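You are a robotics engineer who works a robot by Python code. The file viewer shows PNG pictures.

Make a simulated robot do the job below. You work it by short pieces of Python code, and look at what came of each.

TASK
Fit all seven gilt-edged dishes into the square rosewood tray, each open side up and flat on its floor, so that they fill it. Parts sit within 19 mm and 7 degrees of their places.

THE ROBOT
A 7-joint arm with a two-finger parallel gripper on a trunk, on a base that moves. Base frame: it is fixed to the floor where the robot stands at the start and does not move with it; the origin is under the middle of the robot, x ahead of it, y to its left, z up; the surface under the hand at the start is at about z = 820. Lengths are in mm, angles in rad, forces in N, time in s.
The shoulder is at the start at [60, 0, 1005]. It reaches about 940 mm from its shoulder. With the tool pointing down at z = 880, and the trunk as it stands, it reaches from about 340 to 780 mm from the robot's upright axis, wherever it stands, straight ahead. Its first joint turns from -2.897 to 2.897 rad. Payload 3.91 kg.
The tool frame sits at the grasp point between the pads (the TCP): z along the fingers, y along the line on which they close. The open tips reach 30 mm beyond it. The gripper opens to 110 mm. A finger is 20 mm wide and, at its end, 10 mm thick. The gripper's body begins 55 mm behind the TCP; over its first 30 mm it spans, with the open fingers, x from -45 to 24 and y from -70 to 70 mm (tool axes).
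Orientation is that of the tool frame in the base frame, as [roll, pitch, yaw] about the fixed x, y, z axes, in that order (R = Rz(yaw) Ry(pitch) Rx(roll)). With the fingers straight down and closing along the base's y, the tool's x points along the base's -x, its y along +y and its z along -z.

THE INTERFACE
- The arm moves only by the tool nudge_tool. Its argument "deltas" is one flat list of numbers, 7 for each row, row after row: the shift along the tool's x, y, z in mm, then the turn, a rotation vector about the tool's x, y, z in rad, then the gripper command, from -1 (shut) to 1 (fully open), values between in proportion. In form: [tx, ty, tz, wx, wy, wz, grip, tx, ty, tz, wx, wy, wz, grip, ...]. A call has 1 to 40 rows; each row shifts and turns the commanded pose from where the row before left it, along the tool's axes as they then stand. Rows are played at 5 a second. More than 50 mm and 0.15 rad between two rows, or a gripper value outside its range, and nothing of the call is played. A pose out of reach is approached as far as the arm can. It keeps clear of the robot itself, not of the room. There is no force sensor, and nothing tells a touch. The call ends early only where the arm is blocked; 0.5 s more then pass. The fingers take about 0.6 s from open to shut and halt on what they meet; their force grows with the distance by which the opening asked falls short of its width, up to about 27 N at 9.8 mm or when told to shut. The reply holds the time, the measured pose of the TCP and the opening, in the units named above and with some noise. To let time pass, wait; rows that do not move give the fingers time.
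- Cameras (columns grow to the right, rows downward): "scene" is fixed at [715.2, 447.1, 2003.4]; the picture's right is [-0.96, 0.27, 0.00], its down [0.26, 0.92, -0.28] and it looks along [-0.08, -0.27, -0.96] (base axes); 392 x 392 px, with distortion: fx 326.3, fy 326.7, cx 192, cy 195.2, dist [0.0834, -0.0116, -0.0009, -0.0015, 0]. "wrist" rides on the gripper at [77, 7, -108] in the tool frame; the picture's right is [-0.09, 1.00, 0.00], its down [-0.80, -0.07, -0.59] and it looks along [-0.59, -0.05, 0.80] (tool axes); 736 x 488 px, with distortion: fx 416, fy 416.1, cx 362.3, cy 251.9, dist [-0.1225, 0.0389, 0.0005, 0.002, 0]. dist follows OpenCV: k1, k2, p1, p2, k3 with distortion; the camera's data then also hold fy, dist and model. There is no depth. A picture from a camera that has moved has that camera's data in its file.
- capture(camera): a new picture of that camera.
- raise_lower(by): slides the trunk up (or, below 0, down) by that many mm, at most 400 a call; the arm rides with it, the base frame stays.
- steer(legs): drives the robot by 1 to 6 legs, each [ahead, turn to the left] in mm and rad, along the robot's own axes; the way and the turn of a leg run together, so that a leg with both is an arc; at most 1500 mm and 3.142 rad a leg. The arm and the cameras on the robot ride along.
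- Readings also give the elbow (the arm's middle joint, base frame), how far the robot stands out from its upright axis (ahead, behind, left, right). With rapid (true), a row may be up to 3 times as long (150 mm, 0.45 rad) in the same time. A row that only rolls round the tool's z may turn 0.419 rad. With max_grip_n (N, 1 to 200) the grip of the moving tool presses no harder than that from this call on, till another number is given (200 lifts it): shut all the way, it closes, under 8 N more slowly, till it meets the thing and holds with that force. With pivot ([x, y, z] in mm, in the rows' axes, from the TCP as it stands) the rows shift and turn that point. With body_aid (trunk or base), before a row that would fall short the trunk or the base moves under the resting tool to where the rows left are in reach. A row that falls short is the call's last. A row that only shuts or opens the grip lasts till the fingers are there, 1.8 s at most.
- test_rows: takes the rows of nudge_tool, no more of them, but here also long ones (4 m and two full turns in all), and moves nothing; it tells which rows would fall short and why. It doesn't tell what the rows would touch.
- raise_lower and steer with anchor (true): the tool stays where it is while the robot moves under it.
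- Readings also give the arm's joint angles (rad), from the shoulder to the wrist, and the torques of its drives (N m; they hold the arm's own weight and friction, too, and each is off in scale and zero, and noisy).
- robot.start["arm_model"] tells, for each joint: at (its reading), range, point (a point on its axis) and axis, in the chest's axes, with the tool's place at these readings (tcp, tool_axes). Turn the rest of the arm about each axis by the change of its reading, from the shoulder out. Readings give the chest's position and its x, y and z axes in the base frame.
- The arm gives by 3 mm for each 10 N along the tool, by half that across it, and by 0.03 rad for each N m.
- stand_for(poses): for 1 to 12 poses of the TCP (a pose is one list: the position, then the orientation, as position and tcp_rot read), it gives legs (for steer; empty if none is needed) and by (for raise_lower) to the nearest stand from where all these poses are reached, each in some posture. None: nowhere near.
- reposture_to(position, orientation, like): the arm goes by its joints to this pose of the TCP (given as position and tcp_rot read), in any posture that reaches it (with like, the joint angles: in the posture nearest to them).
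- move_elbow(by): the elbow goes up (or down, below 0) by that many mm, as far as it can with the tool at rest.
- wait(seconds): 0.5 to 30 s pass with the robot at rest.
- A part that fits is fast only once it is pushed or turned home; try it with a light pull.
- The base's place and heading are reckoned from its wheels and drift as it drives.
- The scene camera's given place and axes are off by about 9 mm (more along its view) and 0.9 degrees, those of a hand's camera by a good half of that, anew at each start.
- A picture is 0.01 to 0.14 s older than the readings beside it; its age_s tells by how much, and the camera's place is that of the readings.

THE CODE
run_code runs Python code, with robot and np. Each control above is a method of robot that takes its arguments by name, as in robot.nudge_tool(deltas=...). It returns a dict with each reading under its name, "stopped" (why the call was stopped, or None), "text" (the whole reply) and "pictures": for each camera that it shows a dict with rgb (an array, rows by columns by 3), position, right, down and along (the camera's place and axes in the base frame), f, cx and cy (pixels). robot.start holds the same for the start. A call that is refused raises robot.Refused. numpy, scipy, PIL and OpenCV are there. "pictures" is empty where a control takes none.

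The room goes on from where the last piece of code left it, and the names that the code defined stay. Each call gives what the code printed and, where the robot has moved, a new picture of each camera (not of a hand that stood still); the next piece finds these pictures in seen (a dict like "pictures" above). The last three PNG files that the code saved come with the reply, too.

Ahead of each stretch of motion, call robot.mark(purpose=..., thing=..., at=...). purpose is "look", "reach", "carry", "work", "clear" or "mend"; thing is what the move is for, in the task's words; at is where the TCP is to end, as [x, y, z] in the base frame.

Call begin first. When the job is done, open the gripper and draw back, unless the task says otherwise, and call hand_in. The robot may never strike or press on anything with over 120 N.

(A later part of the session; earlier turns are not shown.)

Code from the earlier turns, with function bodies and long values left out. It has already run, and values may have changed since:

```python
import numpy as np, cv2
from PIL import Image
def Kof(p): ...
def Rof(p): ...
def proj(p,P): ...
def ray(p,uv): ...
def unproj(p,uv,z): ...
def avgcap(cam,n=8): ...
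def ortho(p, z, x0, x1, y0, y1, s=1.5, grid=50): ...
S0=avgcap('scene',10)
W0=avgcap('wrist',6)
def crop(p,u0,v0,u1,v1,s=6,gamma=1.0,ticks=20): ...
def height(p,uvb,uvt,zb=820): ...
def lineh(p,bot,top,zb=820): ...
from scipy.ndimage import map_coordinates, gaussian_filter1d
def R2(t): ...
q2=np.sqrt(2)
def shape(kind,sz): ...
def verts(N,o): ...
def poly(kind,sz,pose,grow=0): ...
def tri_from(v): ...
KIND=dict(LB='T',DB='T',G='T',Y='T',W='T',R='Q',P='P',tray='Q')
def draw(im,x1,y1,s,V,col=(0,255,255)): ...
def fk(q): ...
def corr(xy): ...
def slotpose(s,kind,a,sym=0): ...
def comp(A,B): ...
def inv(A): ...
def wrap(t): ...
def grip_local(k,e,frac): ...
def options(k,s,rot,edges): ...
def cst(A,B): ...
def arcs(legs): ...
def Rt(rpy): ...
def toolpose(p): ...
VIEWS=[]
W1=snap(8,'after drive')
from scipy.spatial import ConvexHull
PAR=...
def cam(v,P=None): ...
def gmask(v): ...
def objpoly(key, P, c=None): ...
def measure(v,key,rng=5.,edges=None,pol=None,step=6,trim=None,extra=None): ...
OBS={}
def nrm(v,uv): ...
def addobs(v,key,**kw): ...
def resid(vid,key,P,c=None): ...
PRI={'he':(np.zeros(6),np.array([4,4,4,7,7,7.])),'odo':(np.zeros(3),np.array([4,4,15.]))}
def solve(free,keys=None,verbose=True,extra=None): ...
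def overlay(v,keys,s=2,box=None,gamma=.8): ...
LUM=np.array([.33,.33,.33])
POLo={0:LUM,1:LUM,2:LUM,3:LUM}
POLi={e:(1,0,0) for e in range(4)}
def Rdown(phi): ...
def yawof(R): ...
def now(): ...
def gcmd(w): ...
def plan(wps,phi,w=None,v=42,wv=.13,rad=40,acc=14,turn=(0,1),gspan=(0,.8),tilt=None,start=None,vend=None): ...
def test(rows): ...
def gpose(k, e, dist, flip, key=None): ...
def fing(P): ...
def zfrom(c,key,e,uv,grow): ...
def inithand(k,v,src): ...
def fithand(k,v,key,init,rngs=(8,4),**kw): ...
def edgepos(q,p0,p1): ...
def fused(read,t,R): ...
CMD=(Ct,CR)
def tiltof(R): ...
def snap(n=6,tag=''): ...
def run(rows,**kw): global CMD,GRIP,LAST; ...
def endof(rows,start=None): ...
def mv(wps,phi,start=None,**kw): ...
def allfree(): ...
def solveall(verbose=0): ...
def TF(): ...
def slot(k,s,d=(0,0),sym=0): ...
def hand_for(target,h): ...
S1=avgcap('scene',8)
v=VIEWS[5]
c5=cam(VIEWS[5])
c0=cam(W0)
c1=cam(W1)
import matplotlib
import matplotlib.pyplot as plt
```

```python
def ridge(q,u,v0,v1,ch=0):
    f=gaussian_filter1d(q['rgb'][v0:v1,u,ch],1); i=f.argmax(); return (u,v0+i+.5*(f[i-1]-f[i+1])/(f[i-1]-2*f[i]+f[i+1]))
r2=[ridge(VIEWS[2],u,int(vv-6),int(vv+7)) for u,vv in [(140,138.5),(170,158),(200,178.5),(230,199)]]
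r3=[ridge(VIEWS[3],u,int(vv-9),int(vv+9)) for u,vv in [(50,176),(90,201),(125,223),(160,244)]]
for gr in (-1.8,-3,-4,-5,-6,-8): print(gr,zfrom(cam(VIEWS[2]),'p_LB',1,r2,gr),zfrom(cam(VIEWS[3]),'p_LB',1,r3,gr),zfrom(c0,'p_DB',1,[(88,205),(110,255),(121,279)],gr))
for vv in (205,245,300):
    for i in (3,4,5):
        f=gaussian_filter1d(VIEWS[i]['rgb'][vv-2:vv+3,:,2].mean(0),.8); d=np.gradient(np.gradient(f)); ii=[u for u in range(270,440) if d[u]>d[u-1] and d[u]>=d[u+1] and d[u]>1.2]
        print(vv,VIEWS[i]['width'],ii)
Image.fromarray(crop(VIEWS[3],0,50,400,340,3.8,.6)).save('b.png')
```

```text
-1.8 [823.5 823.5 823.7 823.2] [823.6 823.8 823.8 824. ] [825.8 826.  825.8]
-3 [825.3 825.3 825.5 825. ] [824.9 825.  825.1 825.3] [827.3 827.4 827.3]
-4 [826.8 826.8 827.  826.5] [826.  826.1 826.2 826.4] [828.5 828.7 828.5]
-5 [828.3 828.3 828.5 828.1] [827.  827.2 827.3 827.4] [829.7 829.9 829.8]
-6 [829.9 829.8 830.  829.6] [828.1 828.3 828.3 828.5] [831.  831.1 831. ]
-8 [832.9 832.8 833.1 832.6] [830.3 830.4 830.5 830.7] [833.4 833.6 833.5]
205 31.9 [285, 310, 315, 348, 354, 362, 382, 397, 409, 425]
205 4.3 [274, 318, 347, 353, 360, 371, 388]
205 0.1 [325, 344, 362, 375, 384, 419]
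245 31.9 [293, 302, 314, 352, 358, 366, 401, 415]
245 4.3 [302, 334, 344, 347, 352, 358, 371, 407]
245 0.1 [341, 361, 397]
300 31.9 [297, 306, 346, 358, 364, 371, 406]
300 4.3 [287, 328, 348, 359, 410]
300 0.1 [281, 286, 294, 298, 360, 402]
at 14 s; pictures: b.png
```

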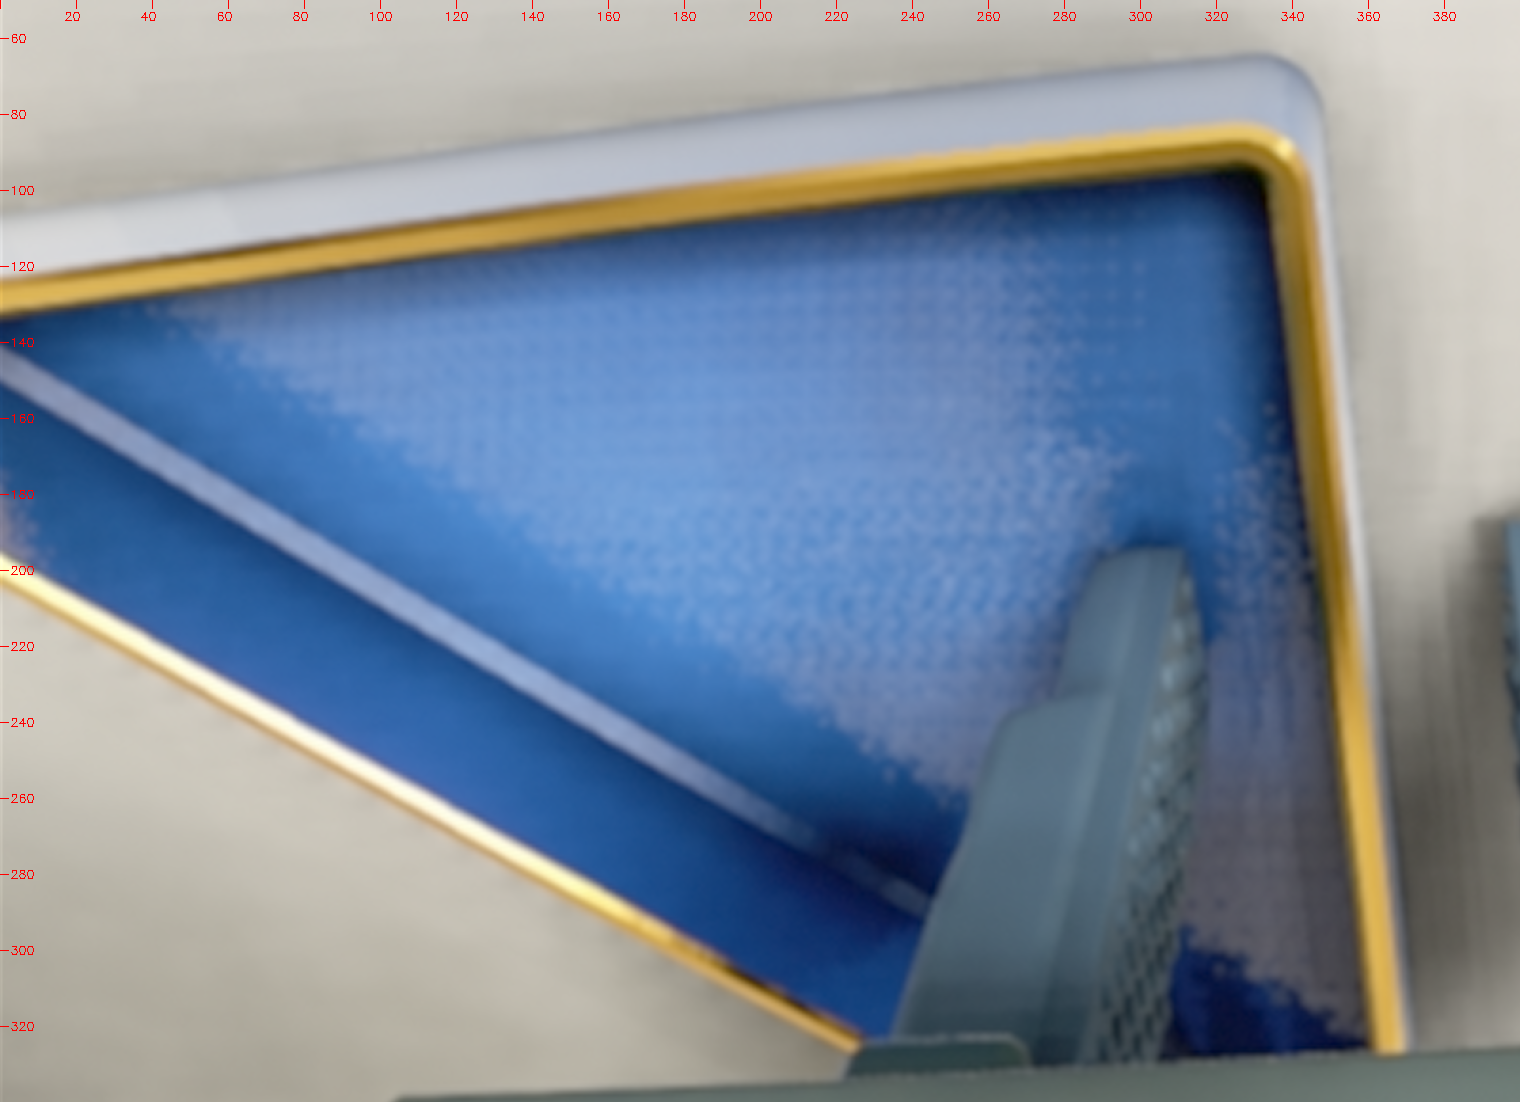

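```python
c3=cam(VIEWS[3]); V=objpoly('p_LB',PAR); A,B=V[2],V[0]; n_=np.array([B[1]-A[1],A[0]-B[0],0]); n_/=np.linalg.norm(n_)
for vv in (110,140,170,280,310):
    f=VIEWS[3]['rgb'][vv-1:vv+2,330:380].mean(0); print(vv,' '.join('%d:%d/%d'%(330+i,f[i,0],f[i,2]) for i in range(4+vv//14,22+vv//11)))
    print('   u of offsets at z=821',[(o_,round(float(np.interp(vv,*proj(c3,np.linspace(B,A,200)+n_*o_-[0,0,PAR['zr'][0]-821])[:,::-1].T)),1)) for o_ in (1.5,2,2.5,3)])
PAR['p_W']=np.array([509.,662.,-2.46]); PAR['s_W']=np.array([21.8]); PAR['s_R']=np.array([39.5]); PAR['s_P']=np.array([27.1,39.5]); PAR['s_DB']=PAR['s_LB'].copy()
SH=np.array([249.,113.4])
def glocal(k,e=0):
    if KIND[k]=='T':
        r=PAR['s_'+k][0]-2.3; off=((r*q2-10)-r)/2; return np.array([-off/q2,-off/q2,np.radians(135)])
    return np.array([0,0,0.])
def options(k,s,rot):
    T=PAR['p_tray']+[0,0,rot*np.pi/2]; out=[]
    for sym in {'T':[0],'Q':[0,1,2,3],'P':[0,2]}[KIND[k]]:
        sp=comp(T,slotpose(s,KIND[k],60.3,sym))
        for fl in ((0,np.pi) if k!='R' else (0,np.pi/2,np.pi,1.5*np.pi)):
            g=glocal(k)+[0,0,fl]; o=[]
            for X in (comp(PAR['p_'+k],g),comp(sp,g)):
                az=np.arctan2(*(X[:2]-SH)[::-1]); j7=wrap(az-(X[2]-np.pi)); o.append((X[0],X[1],az-j7,j7,np.linalg.norm(X[:2]-SH)))
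            if max(abs(o[0][3]),abs(o[1][3]))<2.3 and o[1][4]<690: out.append((k,s,sym,fl,0,o[0],o[1]))
    return out
res=[]
for rot in range(4):
  for La,Lb in (('LB','DB'),('DB','LB')):
    for Sa,Sb in (('Y','W'),('W','Y')):
      for first in (0,1):
       for od in ((0,1,2,3),(3,2,1,0),(3,2,0,1),(0,3,2,1),(2,1,0,3),(2,3,1,0),(0,1,3,2)):
        seq=[(La,'L2'),(Lb,'L1')][::1 if first==0 else -1]; mid=[(Sa,'S1'),('R','Q'),(Sb,'S2'),('P','P')]
        seq+=[mid[i] for i in od]+[('G','M')]
        best=[(0,[],(814,188,1.145,0,0))]
        for k,s in seq:
            nb=[]
            for o in options(k,s,rot):
                c,pth=min(((b[0]+cst(b[2],o[5]),b[1]) for b in best),key=lambda x:x[0]); nb.append((c+cst(o[5],o[6]),pth+[o],o[6]))
            best=nb
            if not best: break
        if best: b=min(best,key=lambda x:x[0]); res.append((b[0],rot,b[1],od))
res.sort(key=lambda x:x[0])
sh=set()
for c,rot,pth,od in res:
    if (od,rot) in sh or (od!=(0,1,2,3) and len(sh)>3): continue
    sh.add((od,rot)); print(round(c,1),rot,od)
    for o in pth: print('  ',o[:3],round(o[3],1),np.round(o[5],2),np.round(o[6],2))
    if len(sh)>5: break
```

```text
110 341:101/11 342:104/9 343:115/12 344:133/23 345:142/36 346:146/62 347:160/110 348:175/156 349:171/169 350:156/159 351:142/142 352:139/134 353:145/135 354:150/136 355:151/137 356:152/137 357:153/137 358:153/138 359:154/139 360:155/140 361:157/142
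   u of offsets at z=821 [(1.5, 351.2), (2, 352.5), (2.5, 353.9), (3, 355.2)]
140 344:83/6 345:87/2 346:104/6 347:135/23 348:156/42 349:164/68 350:172/111 351:178/151 352:172/166 353:154/155 354:133/132 355:125/118 356:129/117 357:135/121 358:139/124 359:143/128 360:147/132 361:150/135 362:151/136 363:152/137
   u of offsets at z=821 [(1.5, 354.1), (2, 355.4), (2.5, 356.7), (3, 358.0)]
170 346:75/8 347:77/5 348:79/1 349:95/4 350:127/22 351:152/43 352:164/72 353:177/118 354:189/161 355:185/175 356:168/165 357:149/145 358:142/134 359:145/132 360:146/132 361:147/133 362:149/134 363:150/135 364:150/135 365:150/134 366:150/134
   u of offsets at z=821 [(1.5, 357.1), (2, 358.3), (2.5, 359.6), (3, 360.8)]
280 354:29/27 355:41/26 356:63/23 357:100/24 358:150/36 359:189/44 360:202/42 361:202/39 362:197/40 363:190/51 364:169/66 365:123/67 366:80/62 367:57/58 368:38/42 369:29/29 370:31/28 371:36/30 372:38/32 373:39/33 374:40/34 375:41/34 376:42/35
   u of offsets at z=821 [(1.5, 368.0), (2, 369.0), (2.5, 370.1), (3, 371.1)]
310 356:27/29 357:25/23 358:32/18 359:57/20 360:92/24 361:136/32 362:176/40 363:195/41 364:199/39 365:195/40 366:187/50 367:170/67 368:136/78 369:98/78 370:70/69 371:52/55 372:47/45 373:51/45 374:54/46 375:56/48 376:58/49 377:58/50 378:59/50 379:60/51
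   u of offsets at z=821 [(1.5, 371.0), (2, 371.9), (2.5, 372.9), (3, 373.9)]
37.5 3 (0, 1, 2, 3)
   ('DB', 'L1', 0) 3.1 [ 627.58 -209.62   -0.07   -0.64  497.66] [812.22  78.89   0.36  -0.43 564.27]
   ('LB', 'L2', 0) 3.1 [636.52 470.22   0.8   -0.06 526.77] [850.6  164.6    1.94  -1.85 603.78]
   ('W', 'S1', 0) 0 [508.9  661.04   3.04  -1.91 606.19] [810.48 252.67   0.36  -0.12 578.5 ]
   ('R', 'Q', 1) 3.1 [852.9  505.21  -0.03   0.61 719.87] [767.07 197.28   1.15  -0.99 524.82]
   ('Y', 'S2', 0) 3.1 [523.33 204.16   1.    -0.68 288.95] [754.53 127.96  -1.21   1.24 505.74]
   ('P', 'P', 2) 0 [ 887.07 -159.74   -1.94    1.53  694.08] [714.79  80.54  -1.21   1.14 466.94]
   ('G', 'M', 0) 0 [527.06  12.7   -1.24   0.89 295.73] [677.4  190.72  -1.99   2.17 435.32]
38.7 3 (0, 1, 3, 2)
   ('DB', 'L1', 0) 3.1 [ 627.58 -209.62   -0.07   -0.64  497.66] [812.22  78.89   0.36  -0.43 564.27]
   ('LB', 'L2', 0) 3.1 [636.52 470.22   0.8   -0.06 526.77] [850.6  164.6    1.94  -1.85 603.78]
   ('W', 'S1', 0) 0 [508.9  661.04   3.04  -1.91 606.19] [810.48 252.67   0.36  -0.12 578.5 ]
   ('R', 'Q', 1) 3.1 [852.9  505.21  -0.03   0.61 719.87] [767.07 197.28   1.15  -0.99 524.82]
   ('P', 'P', 2) 3.1 [ 887.07 -159.74    1.21   -1.61  694.08] [714.79  80.54   1.94  -2.01 466.94]
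   ('Y', 'S2', 0) 3.1 [523.33 204.16   1.    -0.68 288.95] [754.53 127.96  -1.21   1.24 505.74]
   ('G', 'M', 0) 0 [527.06  12.7   -1.24   0.89 295.73] [677.4  190.72  -1.99   2.17 435.32]
40.2 3 (0, 3, 2, 1)
   ('DB', 'L1', 0) 3.1 [ 627.58 -209.62   -0.07   -0.64  497.66] [812.22  78.89   0.36  -0.43 564.27]
   ('LB', 'L2', 0) 3.1 [636.52 470.22   0.8   -0.06 526.77] [850.6  164.6    1.94  -1.85 603.78]
   ('W', 'S1', 0) 0 [508.9  661.04   3.04  -1.91 606.19] [810.48 252.67   0.36  -0.12 578.5 ]
   ('P', 'P', 2) 3.1 [ 887.07 -159.74    1.21   -1.61  694.08] [714.79  80.54   1.94  -2.01 466.94]
   ('Y', 'S2', 0) 3.1 [523.33 204.16   1.    -0.68 288.95] [754.53 127.96  -1.21   1.24 505.74]
   ('R', 'Q', 0) 3.1 [852.9  505.21  -0.03   0.61 719.87] [767.07 197.28  -0.42   0.58 524.82]
   ('G', 'M', 0) 0 [527.06  12.7   -1.24   0.89 295.73] [677.4  190.72  -1.99   2.17 435.32]
40.8 3 (2, 1, 0, 3)
   ('DB', 'L1', 0) 3.1 [ 627.58 -209.62   -0.07   -0.64  497.66] [812.22  78.89   0.36  -0.43 564.27]
   ('LB', 'L2', 0) 3.1 [636.52 470.22   0.8   -0.06 526.77] [850.6  164.6    1.94  -1.85 603.78]
   ('Y', 'S2', 0) 3.1 [523.33 204.16   1.    -0.68 288.95] [754.53 127.96  -1.21   1.24 505.74]
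   ('R', 'Q', 1) 3.1 [852.9  505.21  -0.03   0.61 719.87] [767.07 197.28   1.15  -0.99 524.82]
   ('W', 'S1', 0) 0 [508.9  661.04   3.04  -1.91 606.19] [810.48 252.67   0.36  -0.12 578.5 ]
   ('P', 'P', 2) 3.1 [ 887.07 -159.74    1.21   -1.61  694.08] [714.79  80.54   1.94  -2.01 466.94]
   ('G', 'M', 0) 3.1 [527.06  12.7    1.91  -2.25 295.73] [677.4  190.72   1.15  -0.97 435.32]
43.9 2 (0, 1, 2, 3)
   ('LB', 'L1', 0) 3.1 [636.52 470.22   0.8   -0.06 526.77] [726.51 117.27  -1.21   1.21 477.52]
   ('DB', 'L2', 0) 3.1 [ 627.58 -209.62   -0.07   -0.64  497.66] [812.22  78.89   0.36  -0.43 564.27]
   ('Y', 'S1', 0) 3.1 [523.33 204.16   1.    -0.68 288.95] [900.41 119.06   1.94  -1.93 651.43]
   ('R', 'Q', 1) 4.7 [852.9  505.21   1.54  -0.97 719.87] [844.9  162.42   1.15  -1.07 597.91]
   ('W', 'S2', 0) 0 [508.9  661.04   3.04  -1.91 606.19] [775.63 174.84   0.36  -0.25 530.2 ]
   ('P', 'P', 2) 3.1 [ 887.07 -159.74    1.21   -1.61  694.08] [728.16 214.71   0.36  -0.16 489.75]
   ('G', 'M', 0) 3.1 [527.06  12.7    1.91  -2.25 295.73] [838.34 252.09  -0.42   0.65 605.44]
at 14 s; pictures: none, as the robot has not moved
```

```python
def glocal(k):
    if KIND[k]=='T':
        r=PAR['s_'+k][0]-2.5; off=((r*q2-10)-r)/2; return np.array([-off/q2,-off/q2,np.radians(135)])
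    return np.array([0,0,0.])
def gin(k,near,key=None,extra=0):
    X=comp(PAR[key or 'p_'+k],glocal(k)+[0,0,extra]); return X[:2],near+wrap(2*(X[2]-near))/2
for k in ('DB',): PRI['s_'+k]=(np.array([46.9]),np.array([.15]))
PRI['s_R']=(np.array([39.6]),np.array([1.])); PRI['s_P']=(np.array([27.1,39.6]),np.array([1.,1.])); PRI['s_W']=(np.array([21.9]),np.array([1.])); PRI['s_Y']=(np.array([21.9]),np.array([1.])); PRI['p_W']=(PAR['p_W'].copy(),np.array([40,40,.2]))
solveall(0)
g,ph=gin('DB',0); print(g,ph,unproj(cam(W0),[(105,330),(10,190)],821))
c0=CMD[0]
rows=mv([[c0[0]-40,c0[1]-85,935],[g[0]+10,g[1]+20,935],[g[0],g[1],912]],ph,w=60,rad=[50,40],turn=(0,.92))
robot.mark(purpose='reach',thing='large blue triangular dish by the wall',at=[float(g[0]),float(g[1]),859])
t=robot.test_rows(deltas=[float(x) for x in rows.ravel()])['text']; print(t)
if 'every row' in t:
    run(rows); v=snap(6,'above DB'); print(addobs(v,'p_DB',rng=14)); solve(['p_DB'],keys=[(v['id'],'p_DB')]); print(addobs(v,'p_DB',rng=5)); solveall(1)
    Image.fromarray(overlay(v,['p_DB','p_G'])).save('a.png')
```

```text
[ 628.71395069 -209.29815453] -0.06522112577956607 [[ 777.28438928 -336.42511417  821.        ]
 [ 543.13029573 -347.87565082  821.        ]]
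every row is in reach
rows 15 t 17.1 tcp [ 628.7 -209.1  911.6] err [-0.   0.2 -0.4] yaw -0.0651 yerr 0.0001 tilt [-0.0002  0.0024  0.    ] w 60.2 
 q [0.721, 0.497, -0.169, 1.812, 0.106, 0.845, -0.726] tau [-0.57, -17.95, -0.22, -5.8, -0.06, -0.17, 0.02] chest z 1004.8
89
p_DB [ 625.241 -213.993   -2.424] +- [0.112 0.072 0.002]
rms {(6, 'p_DB'): (89, 0.22)}
87
he [10.466  3.448 -7.546  3.498 -2.364 -3.571] +- [0.454 0.221 0.869 0.946 1.147 1.271]
fg [ 9.499 55.765 30.054] +- [0.129 0.221 0.498]
odo [-3.245 -0.876  2.709] +- [0.439 0.553 1.294]
p_DB [ 625.305 -213.762   -2.425] +- [0.618 0.392 0.002]
p_G [526.437  13.443  -0.454] +- [0.626 0.451 0.004]
p_LB [639.354 467.315  -1.556] +- [0.491 0.276 0.002]
p_P [ 884.493 -164.055    1.204] +- [1.061 1.682 0.016]
p_R [854.35  503.614  -0.033] +- [1.241 1.26  0.019]
p_Y [521.357 205.143  -1.36 ] +- [0.629 0.408 0.012]
ti [120.938] +- [0.216]
to [132.353] +- [0.232]
s_DB [46.854] +- [0.108]
s_G [32.22] +- [0.123]
s_LB [46.918] +- [0.076]
s_P [27.097 39.599] +- [0.308 0.999]
s_R [39.604] +- [0.999]
s_Y [21.188] +- [0.157]
p_tray [788.388 140.675   0.363] +- [0.53  0.324 0.001]
zr [848.155] +- [0.888]
zt [849.067] +- [0.832]
rms {(1, 'p_LB'): (71, 0.16), (1, 'to'): (122, 0.18), (1, 'ti'): (115, 0.43), (0, 'p_LB'): (33, 0.2), (0, 'p_G'): (49, 0.12), (0, 'p_DB'): (28, 0.18), (0, 'p_Y'): (15, 0.18), (1, 'p_P'): (18, 0.09), (2, 'p_LB'): (126, 0.3), (0, 'p_R'): (9, 0.03), (3, 'p_LB'): (112, 0.34), (5, 'to'): (105, 0.42), (5, 'ti'): (112, 0.31), (0, 'to'): (35, 0.21), (0, 'ti'): (3, 0.19), (6, 'p_DB'): (87, 0.21)}
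at 17 s; pictures: scene, wrist, a.png
```

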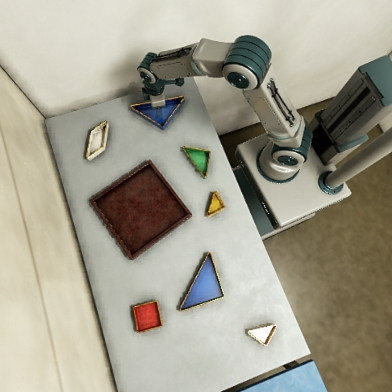

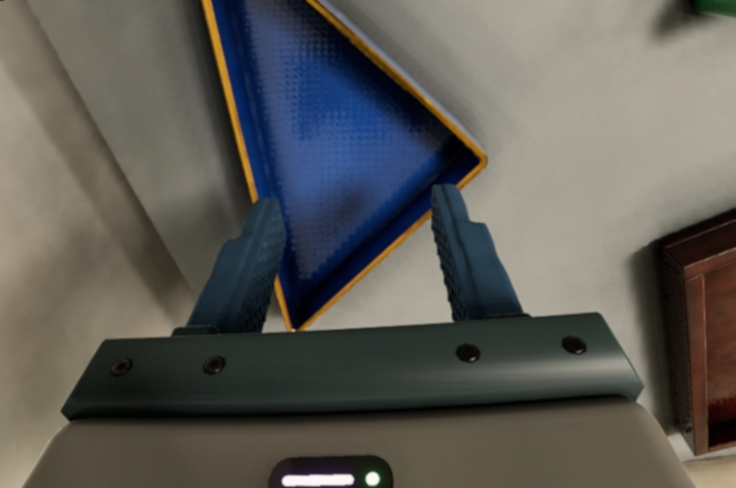

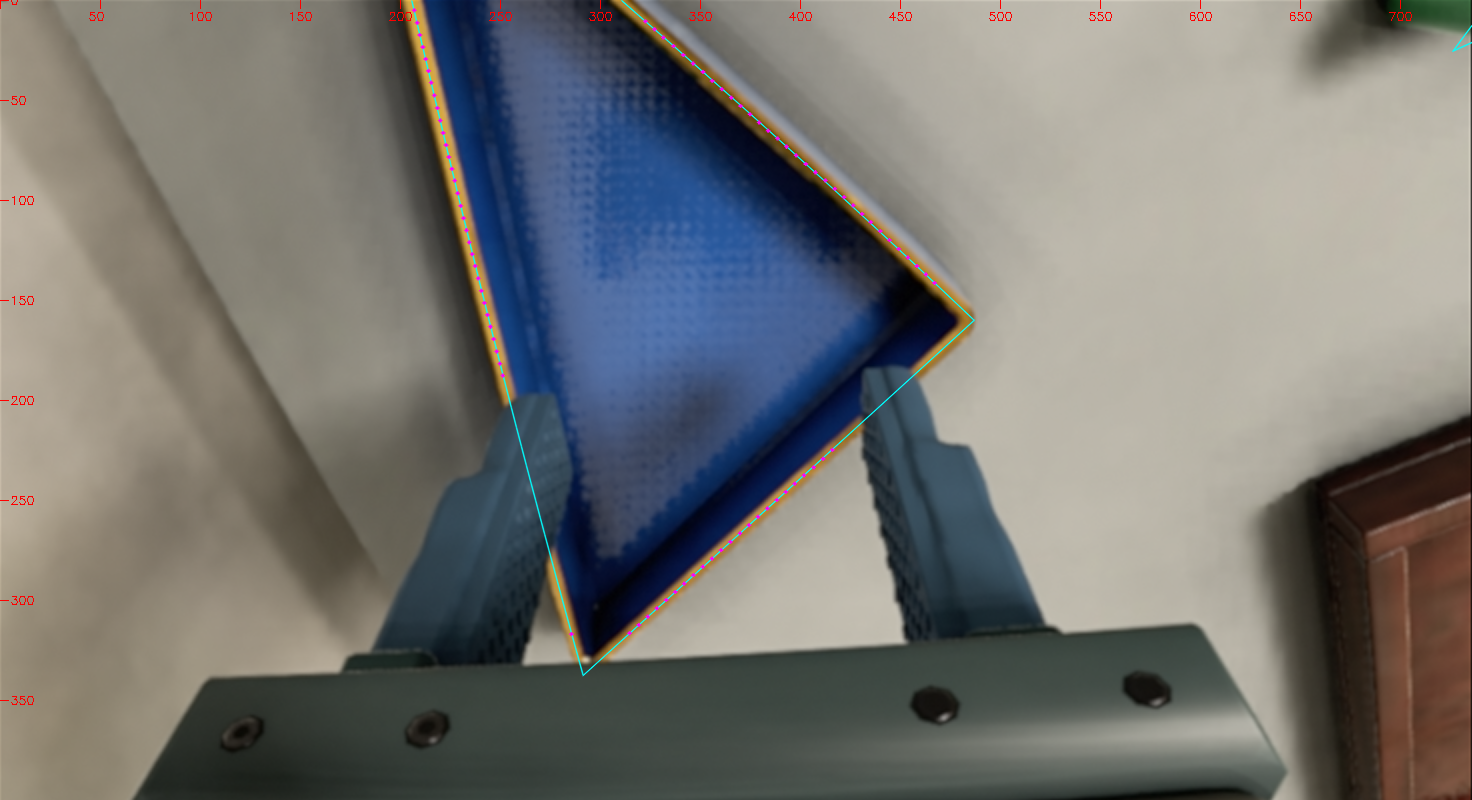

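```python
g,ph=gin('DB',0); print(g,ph)
robot.mark(purpose='reach',thing='large blue triangular dish by the wall',at=[float(g[0]),float(g[1]),859])
def griprow(w,n=1): return [[0,0,0,0,0,0,gcmd(w)]]*n
rows=np.vstack([mv([[g[0],g[1],890],[g[0],g[1],859]],ph,v=25,acc=10,turn=(0,.7)),griprow(90,2)])
run(rows)
v=snap(6,'DB gripped'); h0=inithand('DB',v,'p_DB'); print(h0.round(3)); fithand('DB',v,'h_DB_0',h0)
Image.fromarray(overlay(v,['h_DB_0'])).save('a.png')
```

```text
[ 625.59292282 -209.58631576] -0.06875345965511315
rows 7 t 23.4 tcp [ 625.8 -209.8  859.8] err [ 0.2 -0.2  0.8] yaw -0.0638 yerr 0.0049 tilt [ 0.     0.003 -0.   ] w 79.6 
 q [0.737, 0.578, -0.154, 1.85, 0.124, 0.724, -0.747] tau [-0.27, -17.06, -0.24, -5.57, -0.05, -0.25, 0.0] chest z 1004.8
[  0.197   4.036   0.78  -11.69    0.      0.   ]
h_DB_0 [  0.488   5.366   0.785 -11.46  -13.187  -9.122] +- [ 0.991  0.805  0.008  0.281 18.164 34.619]
rms {(7, 'h_DB_0'): (81, 0.35)}
at 26 s; pictures: scene, wrist, a.png
```

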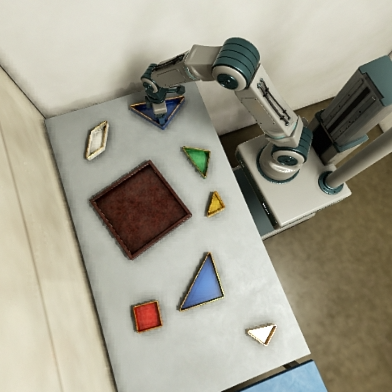

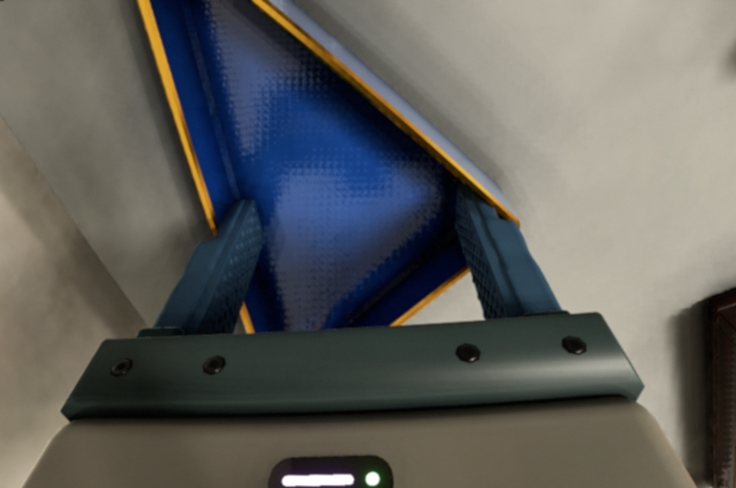

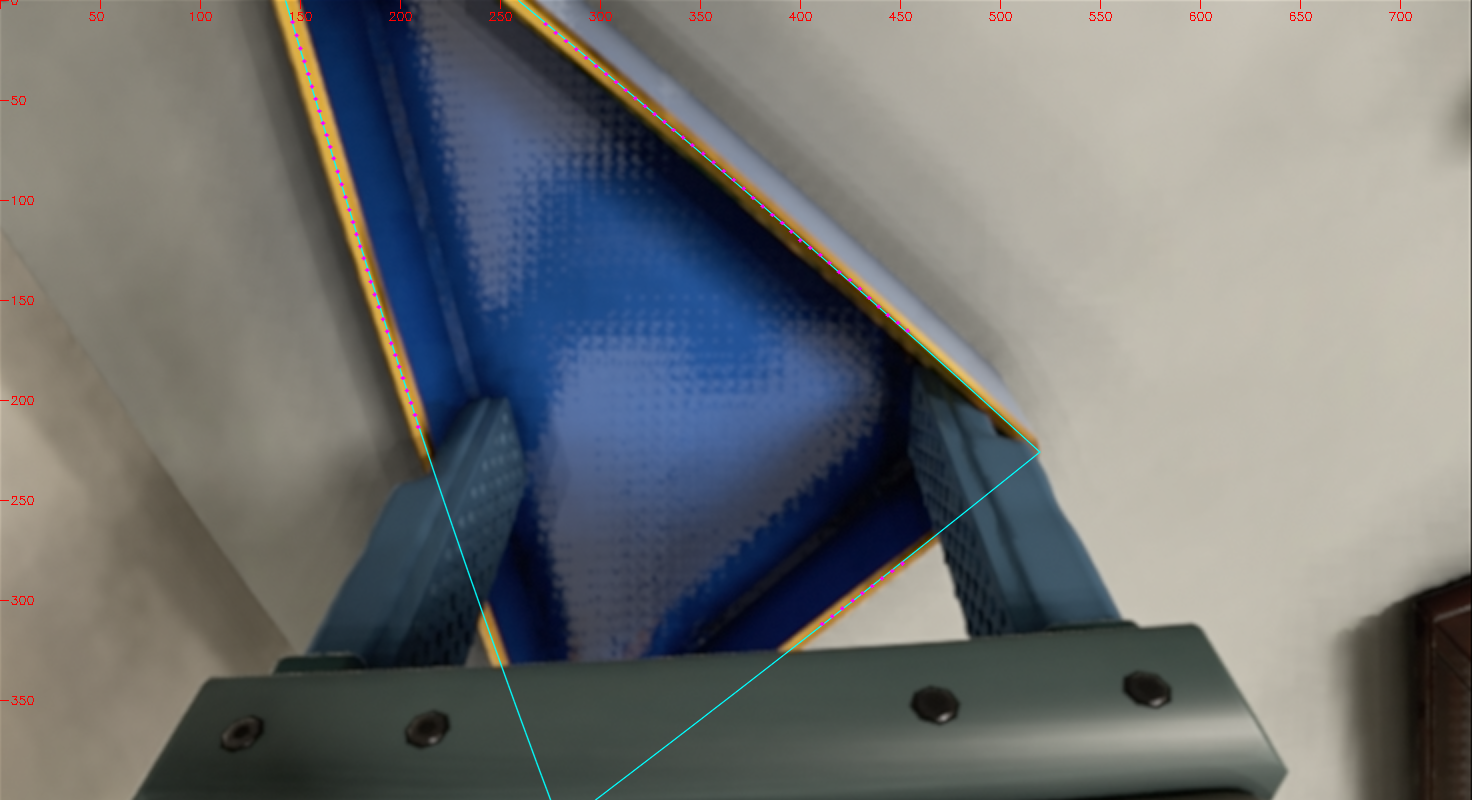

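```python
xy,ph=hand_for(slot('DB','L1',(-4,-3)),PAR['h_DB_0']); print(xy,ph)
robot.mark(purpose='carry',thing='large blue triangular dish by the wall',at=[float(xy[0]),float(xy[1]),868])
c0=CMD[0]
run(mv([[c0[0],c0[1],c0[2]+18]],yawof(CMD[1]),v=10,acc=4))
v=snap(4,'DB lifted'); fithand('DB',v,'h_DB_1',PAR['h_DB_0'])
Image.fromarray(overlay(v,['h_DB_1'])).save('a.png')
```

```text
[807.85818341  82.30710544] 0.3631403676475524
rows 5 t 28.0 tcp [ 626.2 -208.9  875.8] err [ 0.6  0.6 -1.2] yaw -0.0643 yerr 0.0045 tilt [-0.0017  0.0033  0.    ] w 79.9 
 q [0.733, 0.55, -0.159, 1.843, 0.119, 0.761, -0.742] tau [-0.26, -19.28, -0.47, -6.72, -0.05, -0.08, -0.04] chest z 1004.8
h_DB_1 [  0.844   5.741   0.787 -11.322 -15.146 -23.271] +- [ 0.994  0.806  0.008  0.303 18.08  34.566]
rms {(8, 'h_DB_1'): (80, 0.38)}
at 30 s; pictures: scene, wrist, a.png
```

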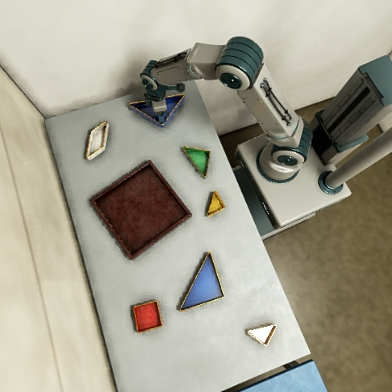

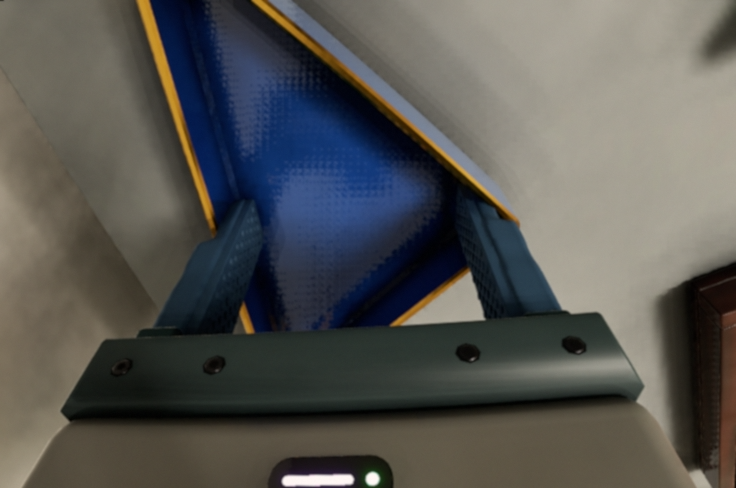

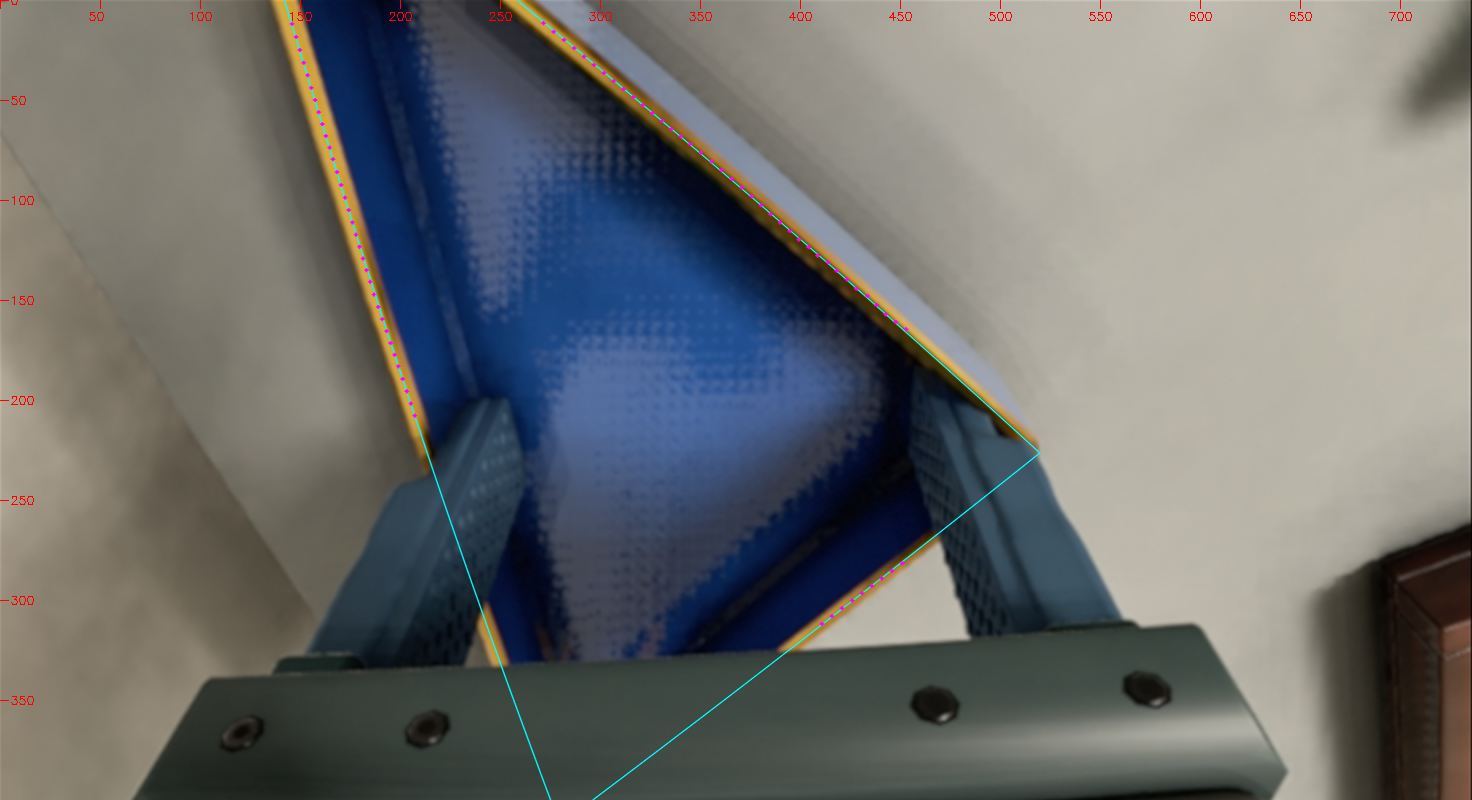

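```python
def fithand(k,v,key,init,rngs=(8,4),tl=4,**kw):
    init=np.array(init,float); PAR[key]=init.copy(); PRI[key]=(init.copy(),np.array([5,5,.1,3,tl,tl]))
    for rg in rngs:
        n=addobs(v,key,rng=rg,**kw)
        if n==0: print('no rim found'); return None
        solve([key],keys=[(v['id'],key)],verbose=rg==rngs[-1])
    return PAR[key]
h=fithand('DB',VIEWS[7],'h_DB_0',h0); h=fithand('DB',v,'h_DB_1',h*[1,1,1,1,0,0])
xy,ph=hand_for(slot('DB','L1',(-4,0)),h); print(xy,ph)
c0=CMD[0]
rows=mv([[c0[0],c0[1],922],[xy[0],xy[1],922],[xy[0],xy[1],902]],ph,rad=[32,35],v=36,acc=9,turn=(.1,.9))
run(rows)
v=snap(6,'DB hover'); h=fithand('DB',v,'h_DB_2',h*[1,1,1,1,0,0])
Image.fromarray(overlay(v,['h_DB_2','to','ti'],gamma=.6)).save('a.png')
```

```text
h_DB_0 [  0.141   5.029   0.781 -11.431  -0.864   0.23 ] +- [0.148 0.141 0.003 0.167 3.794 3.954]
rms {(7, 'h_DB_0'): (81, 0.4)}
h_DB_1 [  0.127   5.13    0.78  -11.394  -0.214  -0.096] +- [0.148 0.142 0.003 0.166 3.783 3.951]
rms {(8, 'h_DB_1'): (81, 0.41)}
[810.38662707  83.01552349] 0.36775798600769916
rows 15 t 35.6 tcp [811.9  84.5 900.7] err [ 1.5  1.5 -1.3] yaw 0.3693 yerr 0.0015 tilt [ 0.0021 -0.0011  0.    ] w 80.0 
 q [0.202, 0.648, 0.005, 1.564, -0.005, 0.927, -0.415] tau [-0.27, -22.15, 0.73, -7.17, -0.04, -0.21, -0.04] chest z 1004.8
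h_DB_2 [  0.424   4.959   0.783 -11.059   1.462  -0.804] +- [0.143 0.137 0.003 0.16  3.791 3.954]
rms {(9, 'h_DB_2'): (82, 0.48)}
at 39 s; pictures: scene, wrist, a.png
```

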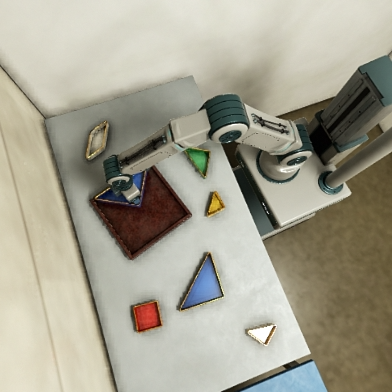

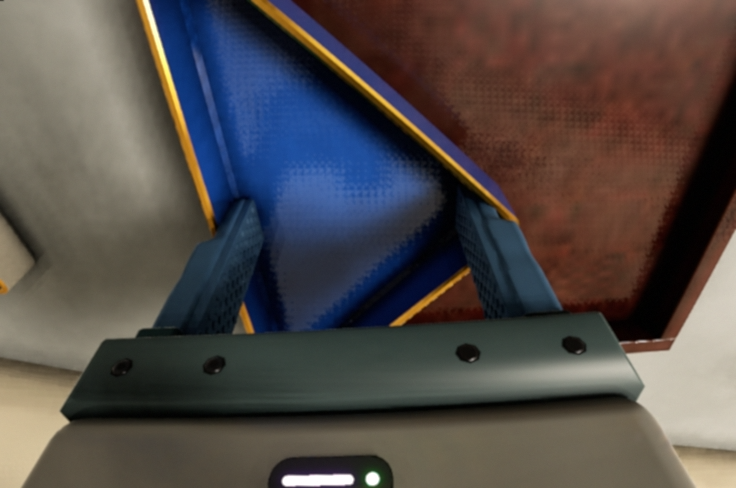

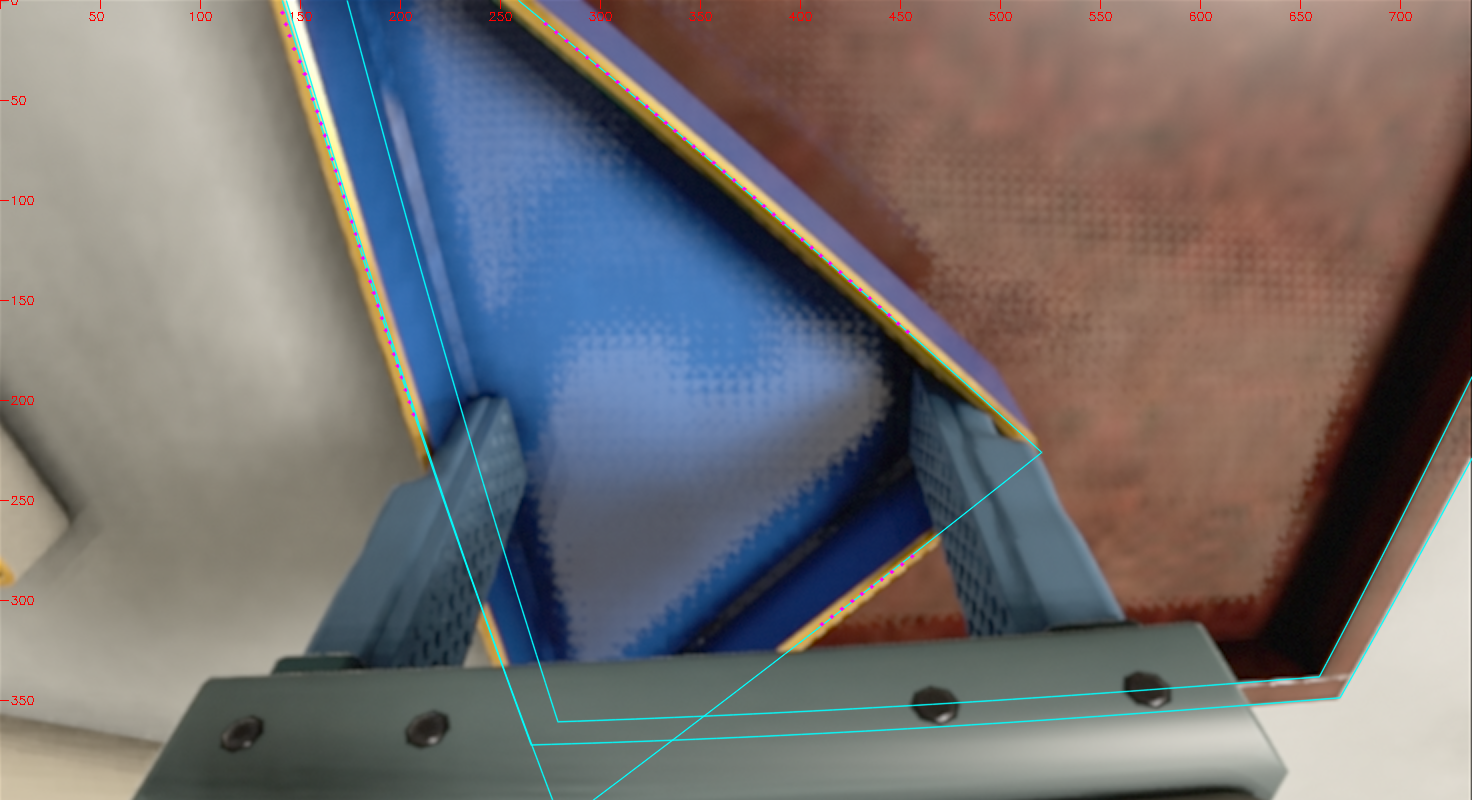

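```python
OUT=1.7
def outline(k,ps,grow=OUT):
    V=poly(KIND[k],PAR['s_'+k],ps,grow); n=len(V); o=[]
    for i in range(n):
        a,b=V[i-1]-V[i],V[(i+1)%n]-V[i]; a/=np.linalg.norm(a); b/=np.linalg.norm(b); cut=9. if a@b>.5 else (1.5 if a@b>-.3 else .5)
        o+=[V[i]+a*cut,V[i]+b*cut]
    return np.array(o)
def sep(A,B):
    best=-1e9
    for X,Y in((A,B),(B,A)):
        for i in range(len(X)):
            d=X[(i+1)%len(X)]-X[i]; n=np.array([d[1],-d[0]])/np.linalg.norm(d); best=max(best,((Y-X[i])@n).min())
    return best
PLACED={}
def gaps(k,ps,show=True):
    T=TF(); A=outline(k,ps); L=(A-T[:2])@R2(T[2]); h_=PAR['ti'][0]-.3
    g={'left':h_+L[:,0].min(),'right':h_-L[:,0].max(),'near':h_+L[:,1].min(),'far':h_-L[:,1].max()}
    for j in PLACED:
        if j!=k: g[j]=sep(A,outline(j,PAR[PLACED[j]]))
    return {a:round(float(b),1) for a,b in g.items() if b<16}
def heldpose(v,h):
    c=cam(v); V=objpoly(h,PAR,c); k=h.split('_')[1]; V0=poly(KIND[k],PAR['s_'+k],[0,0,0]); e=V[1]-V[0]; th=np.arctan2(e[1],e[0])
    return np.r_[V[:,:2].mean(0)-R2(th)@V0.mean(0),th],V[:,2]
def offs(k,s,ps,sym=0):
    n=slot(k,s,(0,0),sym); return np.r_[R2(-TF()[2])@(ps[:2]-n[:2]),wrap(ps[2]-n[2])]
print(addobs(v,'to',rng=4,pol=POLo,edges=[1,2]),addobs(v,'ti',rng=4,pol=POLi,edges=[2])) if False else None
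def heldmask(v,key,grow=3):
    c=cam(v); V=objpoly(key,PAR,c); ctr=V.mean(0); V=ctr+(V-ctr)*(1+grow/PAR['s_'+key.split('_')[1]][0]); V=np.vstack([V+[0,0,2],V-[0,0,28]])
    Q=(V-c['position'])@np.array([c['right'],c['down'],c['along']]).T; N=Q[:,:2]/Q[:,2:]; hull=ConvexHull(N)
    return (np.all(PIXN@hull.equations[:,:2].T+hull.equations[:,2]<0.008,axis=1)).reshape(488,736).astype(np.uint8)
UU,VV=np.meshgrid(np.arange(736.),np.arange(488.)); PIXN=nrm(v,np.c_[UU.ravel(),VV.ravel()])[:,:2]
hm=heldmask(v,'h_DB_2')
print(addobs(v,'to',rng=4,pol=POLo,edges=[1,2],extra=hm,step=4),addobs(v,'ti',rng=4,pol=POLi,edges=[2],extra=hm,step=4))
solveall(0); print(PAR['he'],PAR['p_tray'],PAR['ti'],PAR['zt'],PAR['zr'],PAR['v_%d'%v['id']])
h=fithand('DB',v,'h_DB_2',h*[1,1,1,1,0,0])
ps,zz=heldpose(v,'h_DB_2'); print(offs('DB','L1',ps),zz,gaps('DB',ps)); print('nominal',gaps('DB',slot('DB','L1')))
c9=cam(v); print('floor',zfrom(c9,'ti',1,[(615,320.5),(628,320)],0))
Image.fromarray(crop(v,580,150,736,370,6,.4)).save('a.png')
```

```text
32 36
[10.58783444  3.38348191 -7.63813586  3.41639652 -2.65908918 -4.18083044] [788.62289266 140.68199474   0.3627098 ] [121.11518049] [849.02134777] [848.30730749] [-0.2152418  -0.02617433 -0.07696102  0.05770795  0.10165342  0.38593162]
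h_DB_2 [  0.506   4.961   0.784 -10.92    1.347  -0.76 ] +- [0.143 0.136 0.003 0.159 3.786 3.953]
rms {(9, 'h_DB_2'): (83, 0.48)}
[-5.18946148  1.12260638  0.00531099] [889.62180112 889.78838057 889.7319999 ] {'right': 5.9, 'near': 11.3, 'far': 8.6}
nominal {'right': 1.3, 'near': 10.0, 'far': 10.0}
floor [830.6 831. ]
at 39 s; pictures: a.png
```

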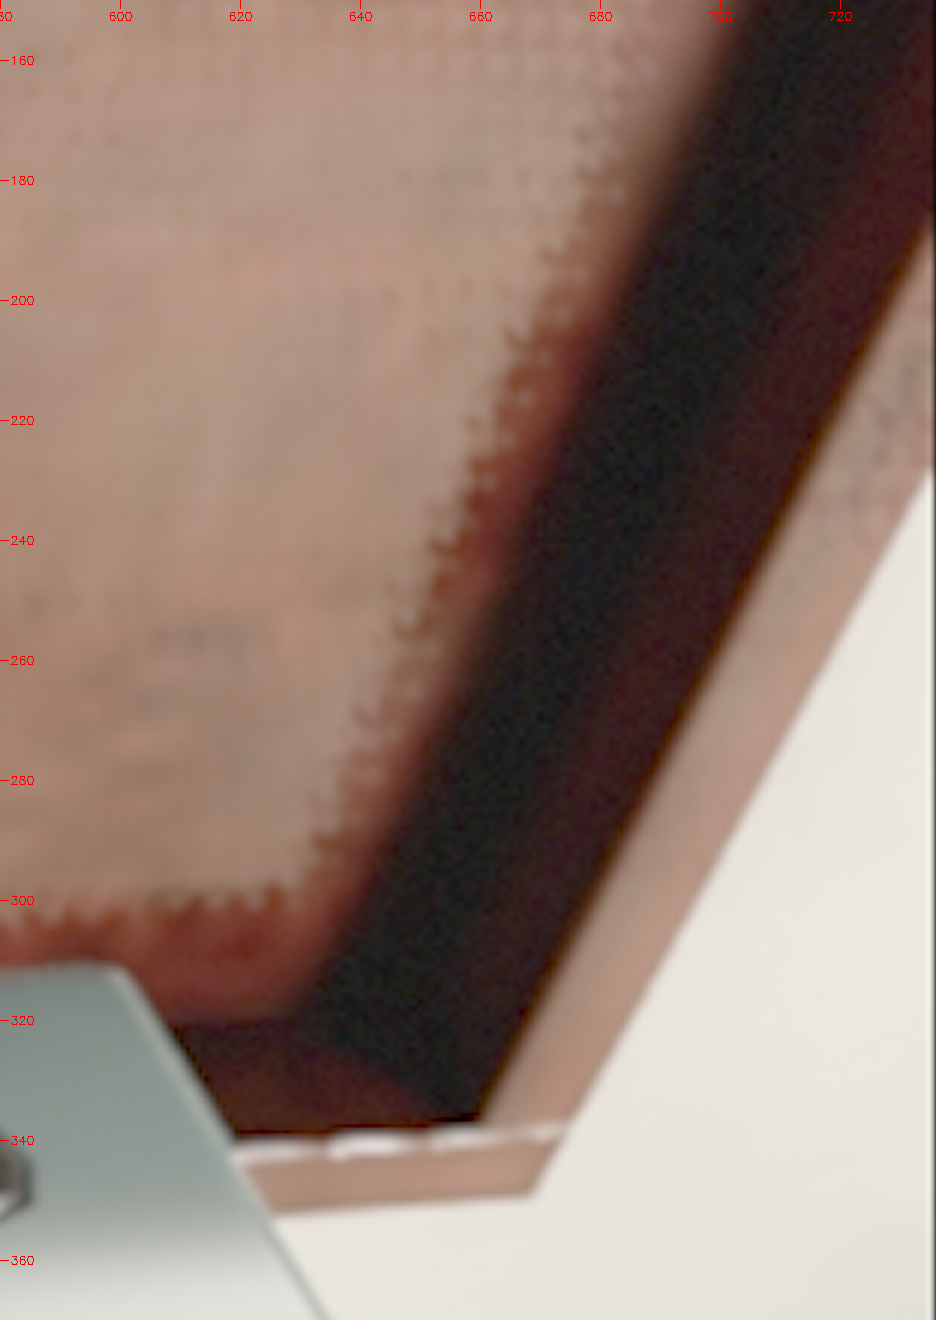

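```python
def lower(k,s,h,d1,d2,z1,z2,sym=0,v_=14):
    a,ph=hand_for(slot(k,s,d1,sym),h); b,_=hand_for(slot(k,s,d2,sym),h)
    robot.mark(purpose='carry',thing=NAME[k],at=[float(b[0]),float(b[1]),float(z2)])
    return mv([[a[0],a[1],z1],[b[0],b[1],z2]],ph,rad=4,v=v_,acc=6,vend=2.5,turn=(0,.5))
NAME=dict(DB='large blue triangular dish by the wall',LB='other large blue triangular dish',G='green middle-sized triangular dish',Y='small yellow triangular dish',W='small white triangular dish',R='red square dish',P='white parallelogram dish')
run(lower('DB','L1',h,(-3,2),(.5,2.3),877,866.8))
v=snap(6,'DB down'); h2=fithand('DB',v,'h_DB_3',h*[1,1,1,1,0,0])
hm=heldmask(v,'h_DB_3')
print(addobs(v,'to',rng=5,pol=POLo,edges=[0],extra=hm,step=4))
ps,zz=heldpose(v,'h_DB_3'); print(offs('DB','L1',ps),zz,gaps('DB',ps))
Image.fromarray(overlay(v,['h_DB_3','to','ti'],gamma=.6)).save('a.png')
```

```text
rows 7 t 40.6 tcp [815.5  81.9 869.9] err [0.7 2.4 3.1] yaw 0.3681 yerr 0.0037 tilt [ 0.0003  0.0014 -0.    ] w 80.2 
 q [0.208, 0.705, 0.005, 1.562, -0.005, 0.876, -0.419] tau [0.72, -18.08, 0.07, -5.03, -0.23, -0.34, -0.13] chest z 1005.0
h_DB_3 [  0.487   5.059   0.784 -10.95    1.282  -0.738] +- [0.143 0.137 0.003 0.16  3.786 3.954]
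rms {(10, 'h_DB_3'): (82, 0.44)}
55
[-1.41673512  3.77290779  0.00372617] [858.9800728  859.19153481 858.66067486] {'right': 2.3, 'near': 13.9, 'far': 6.0}
at 44 s; pictures: scene, wrist, a.png
```

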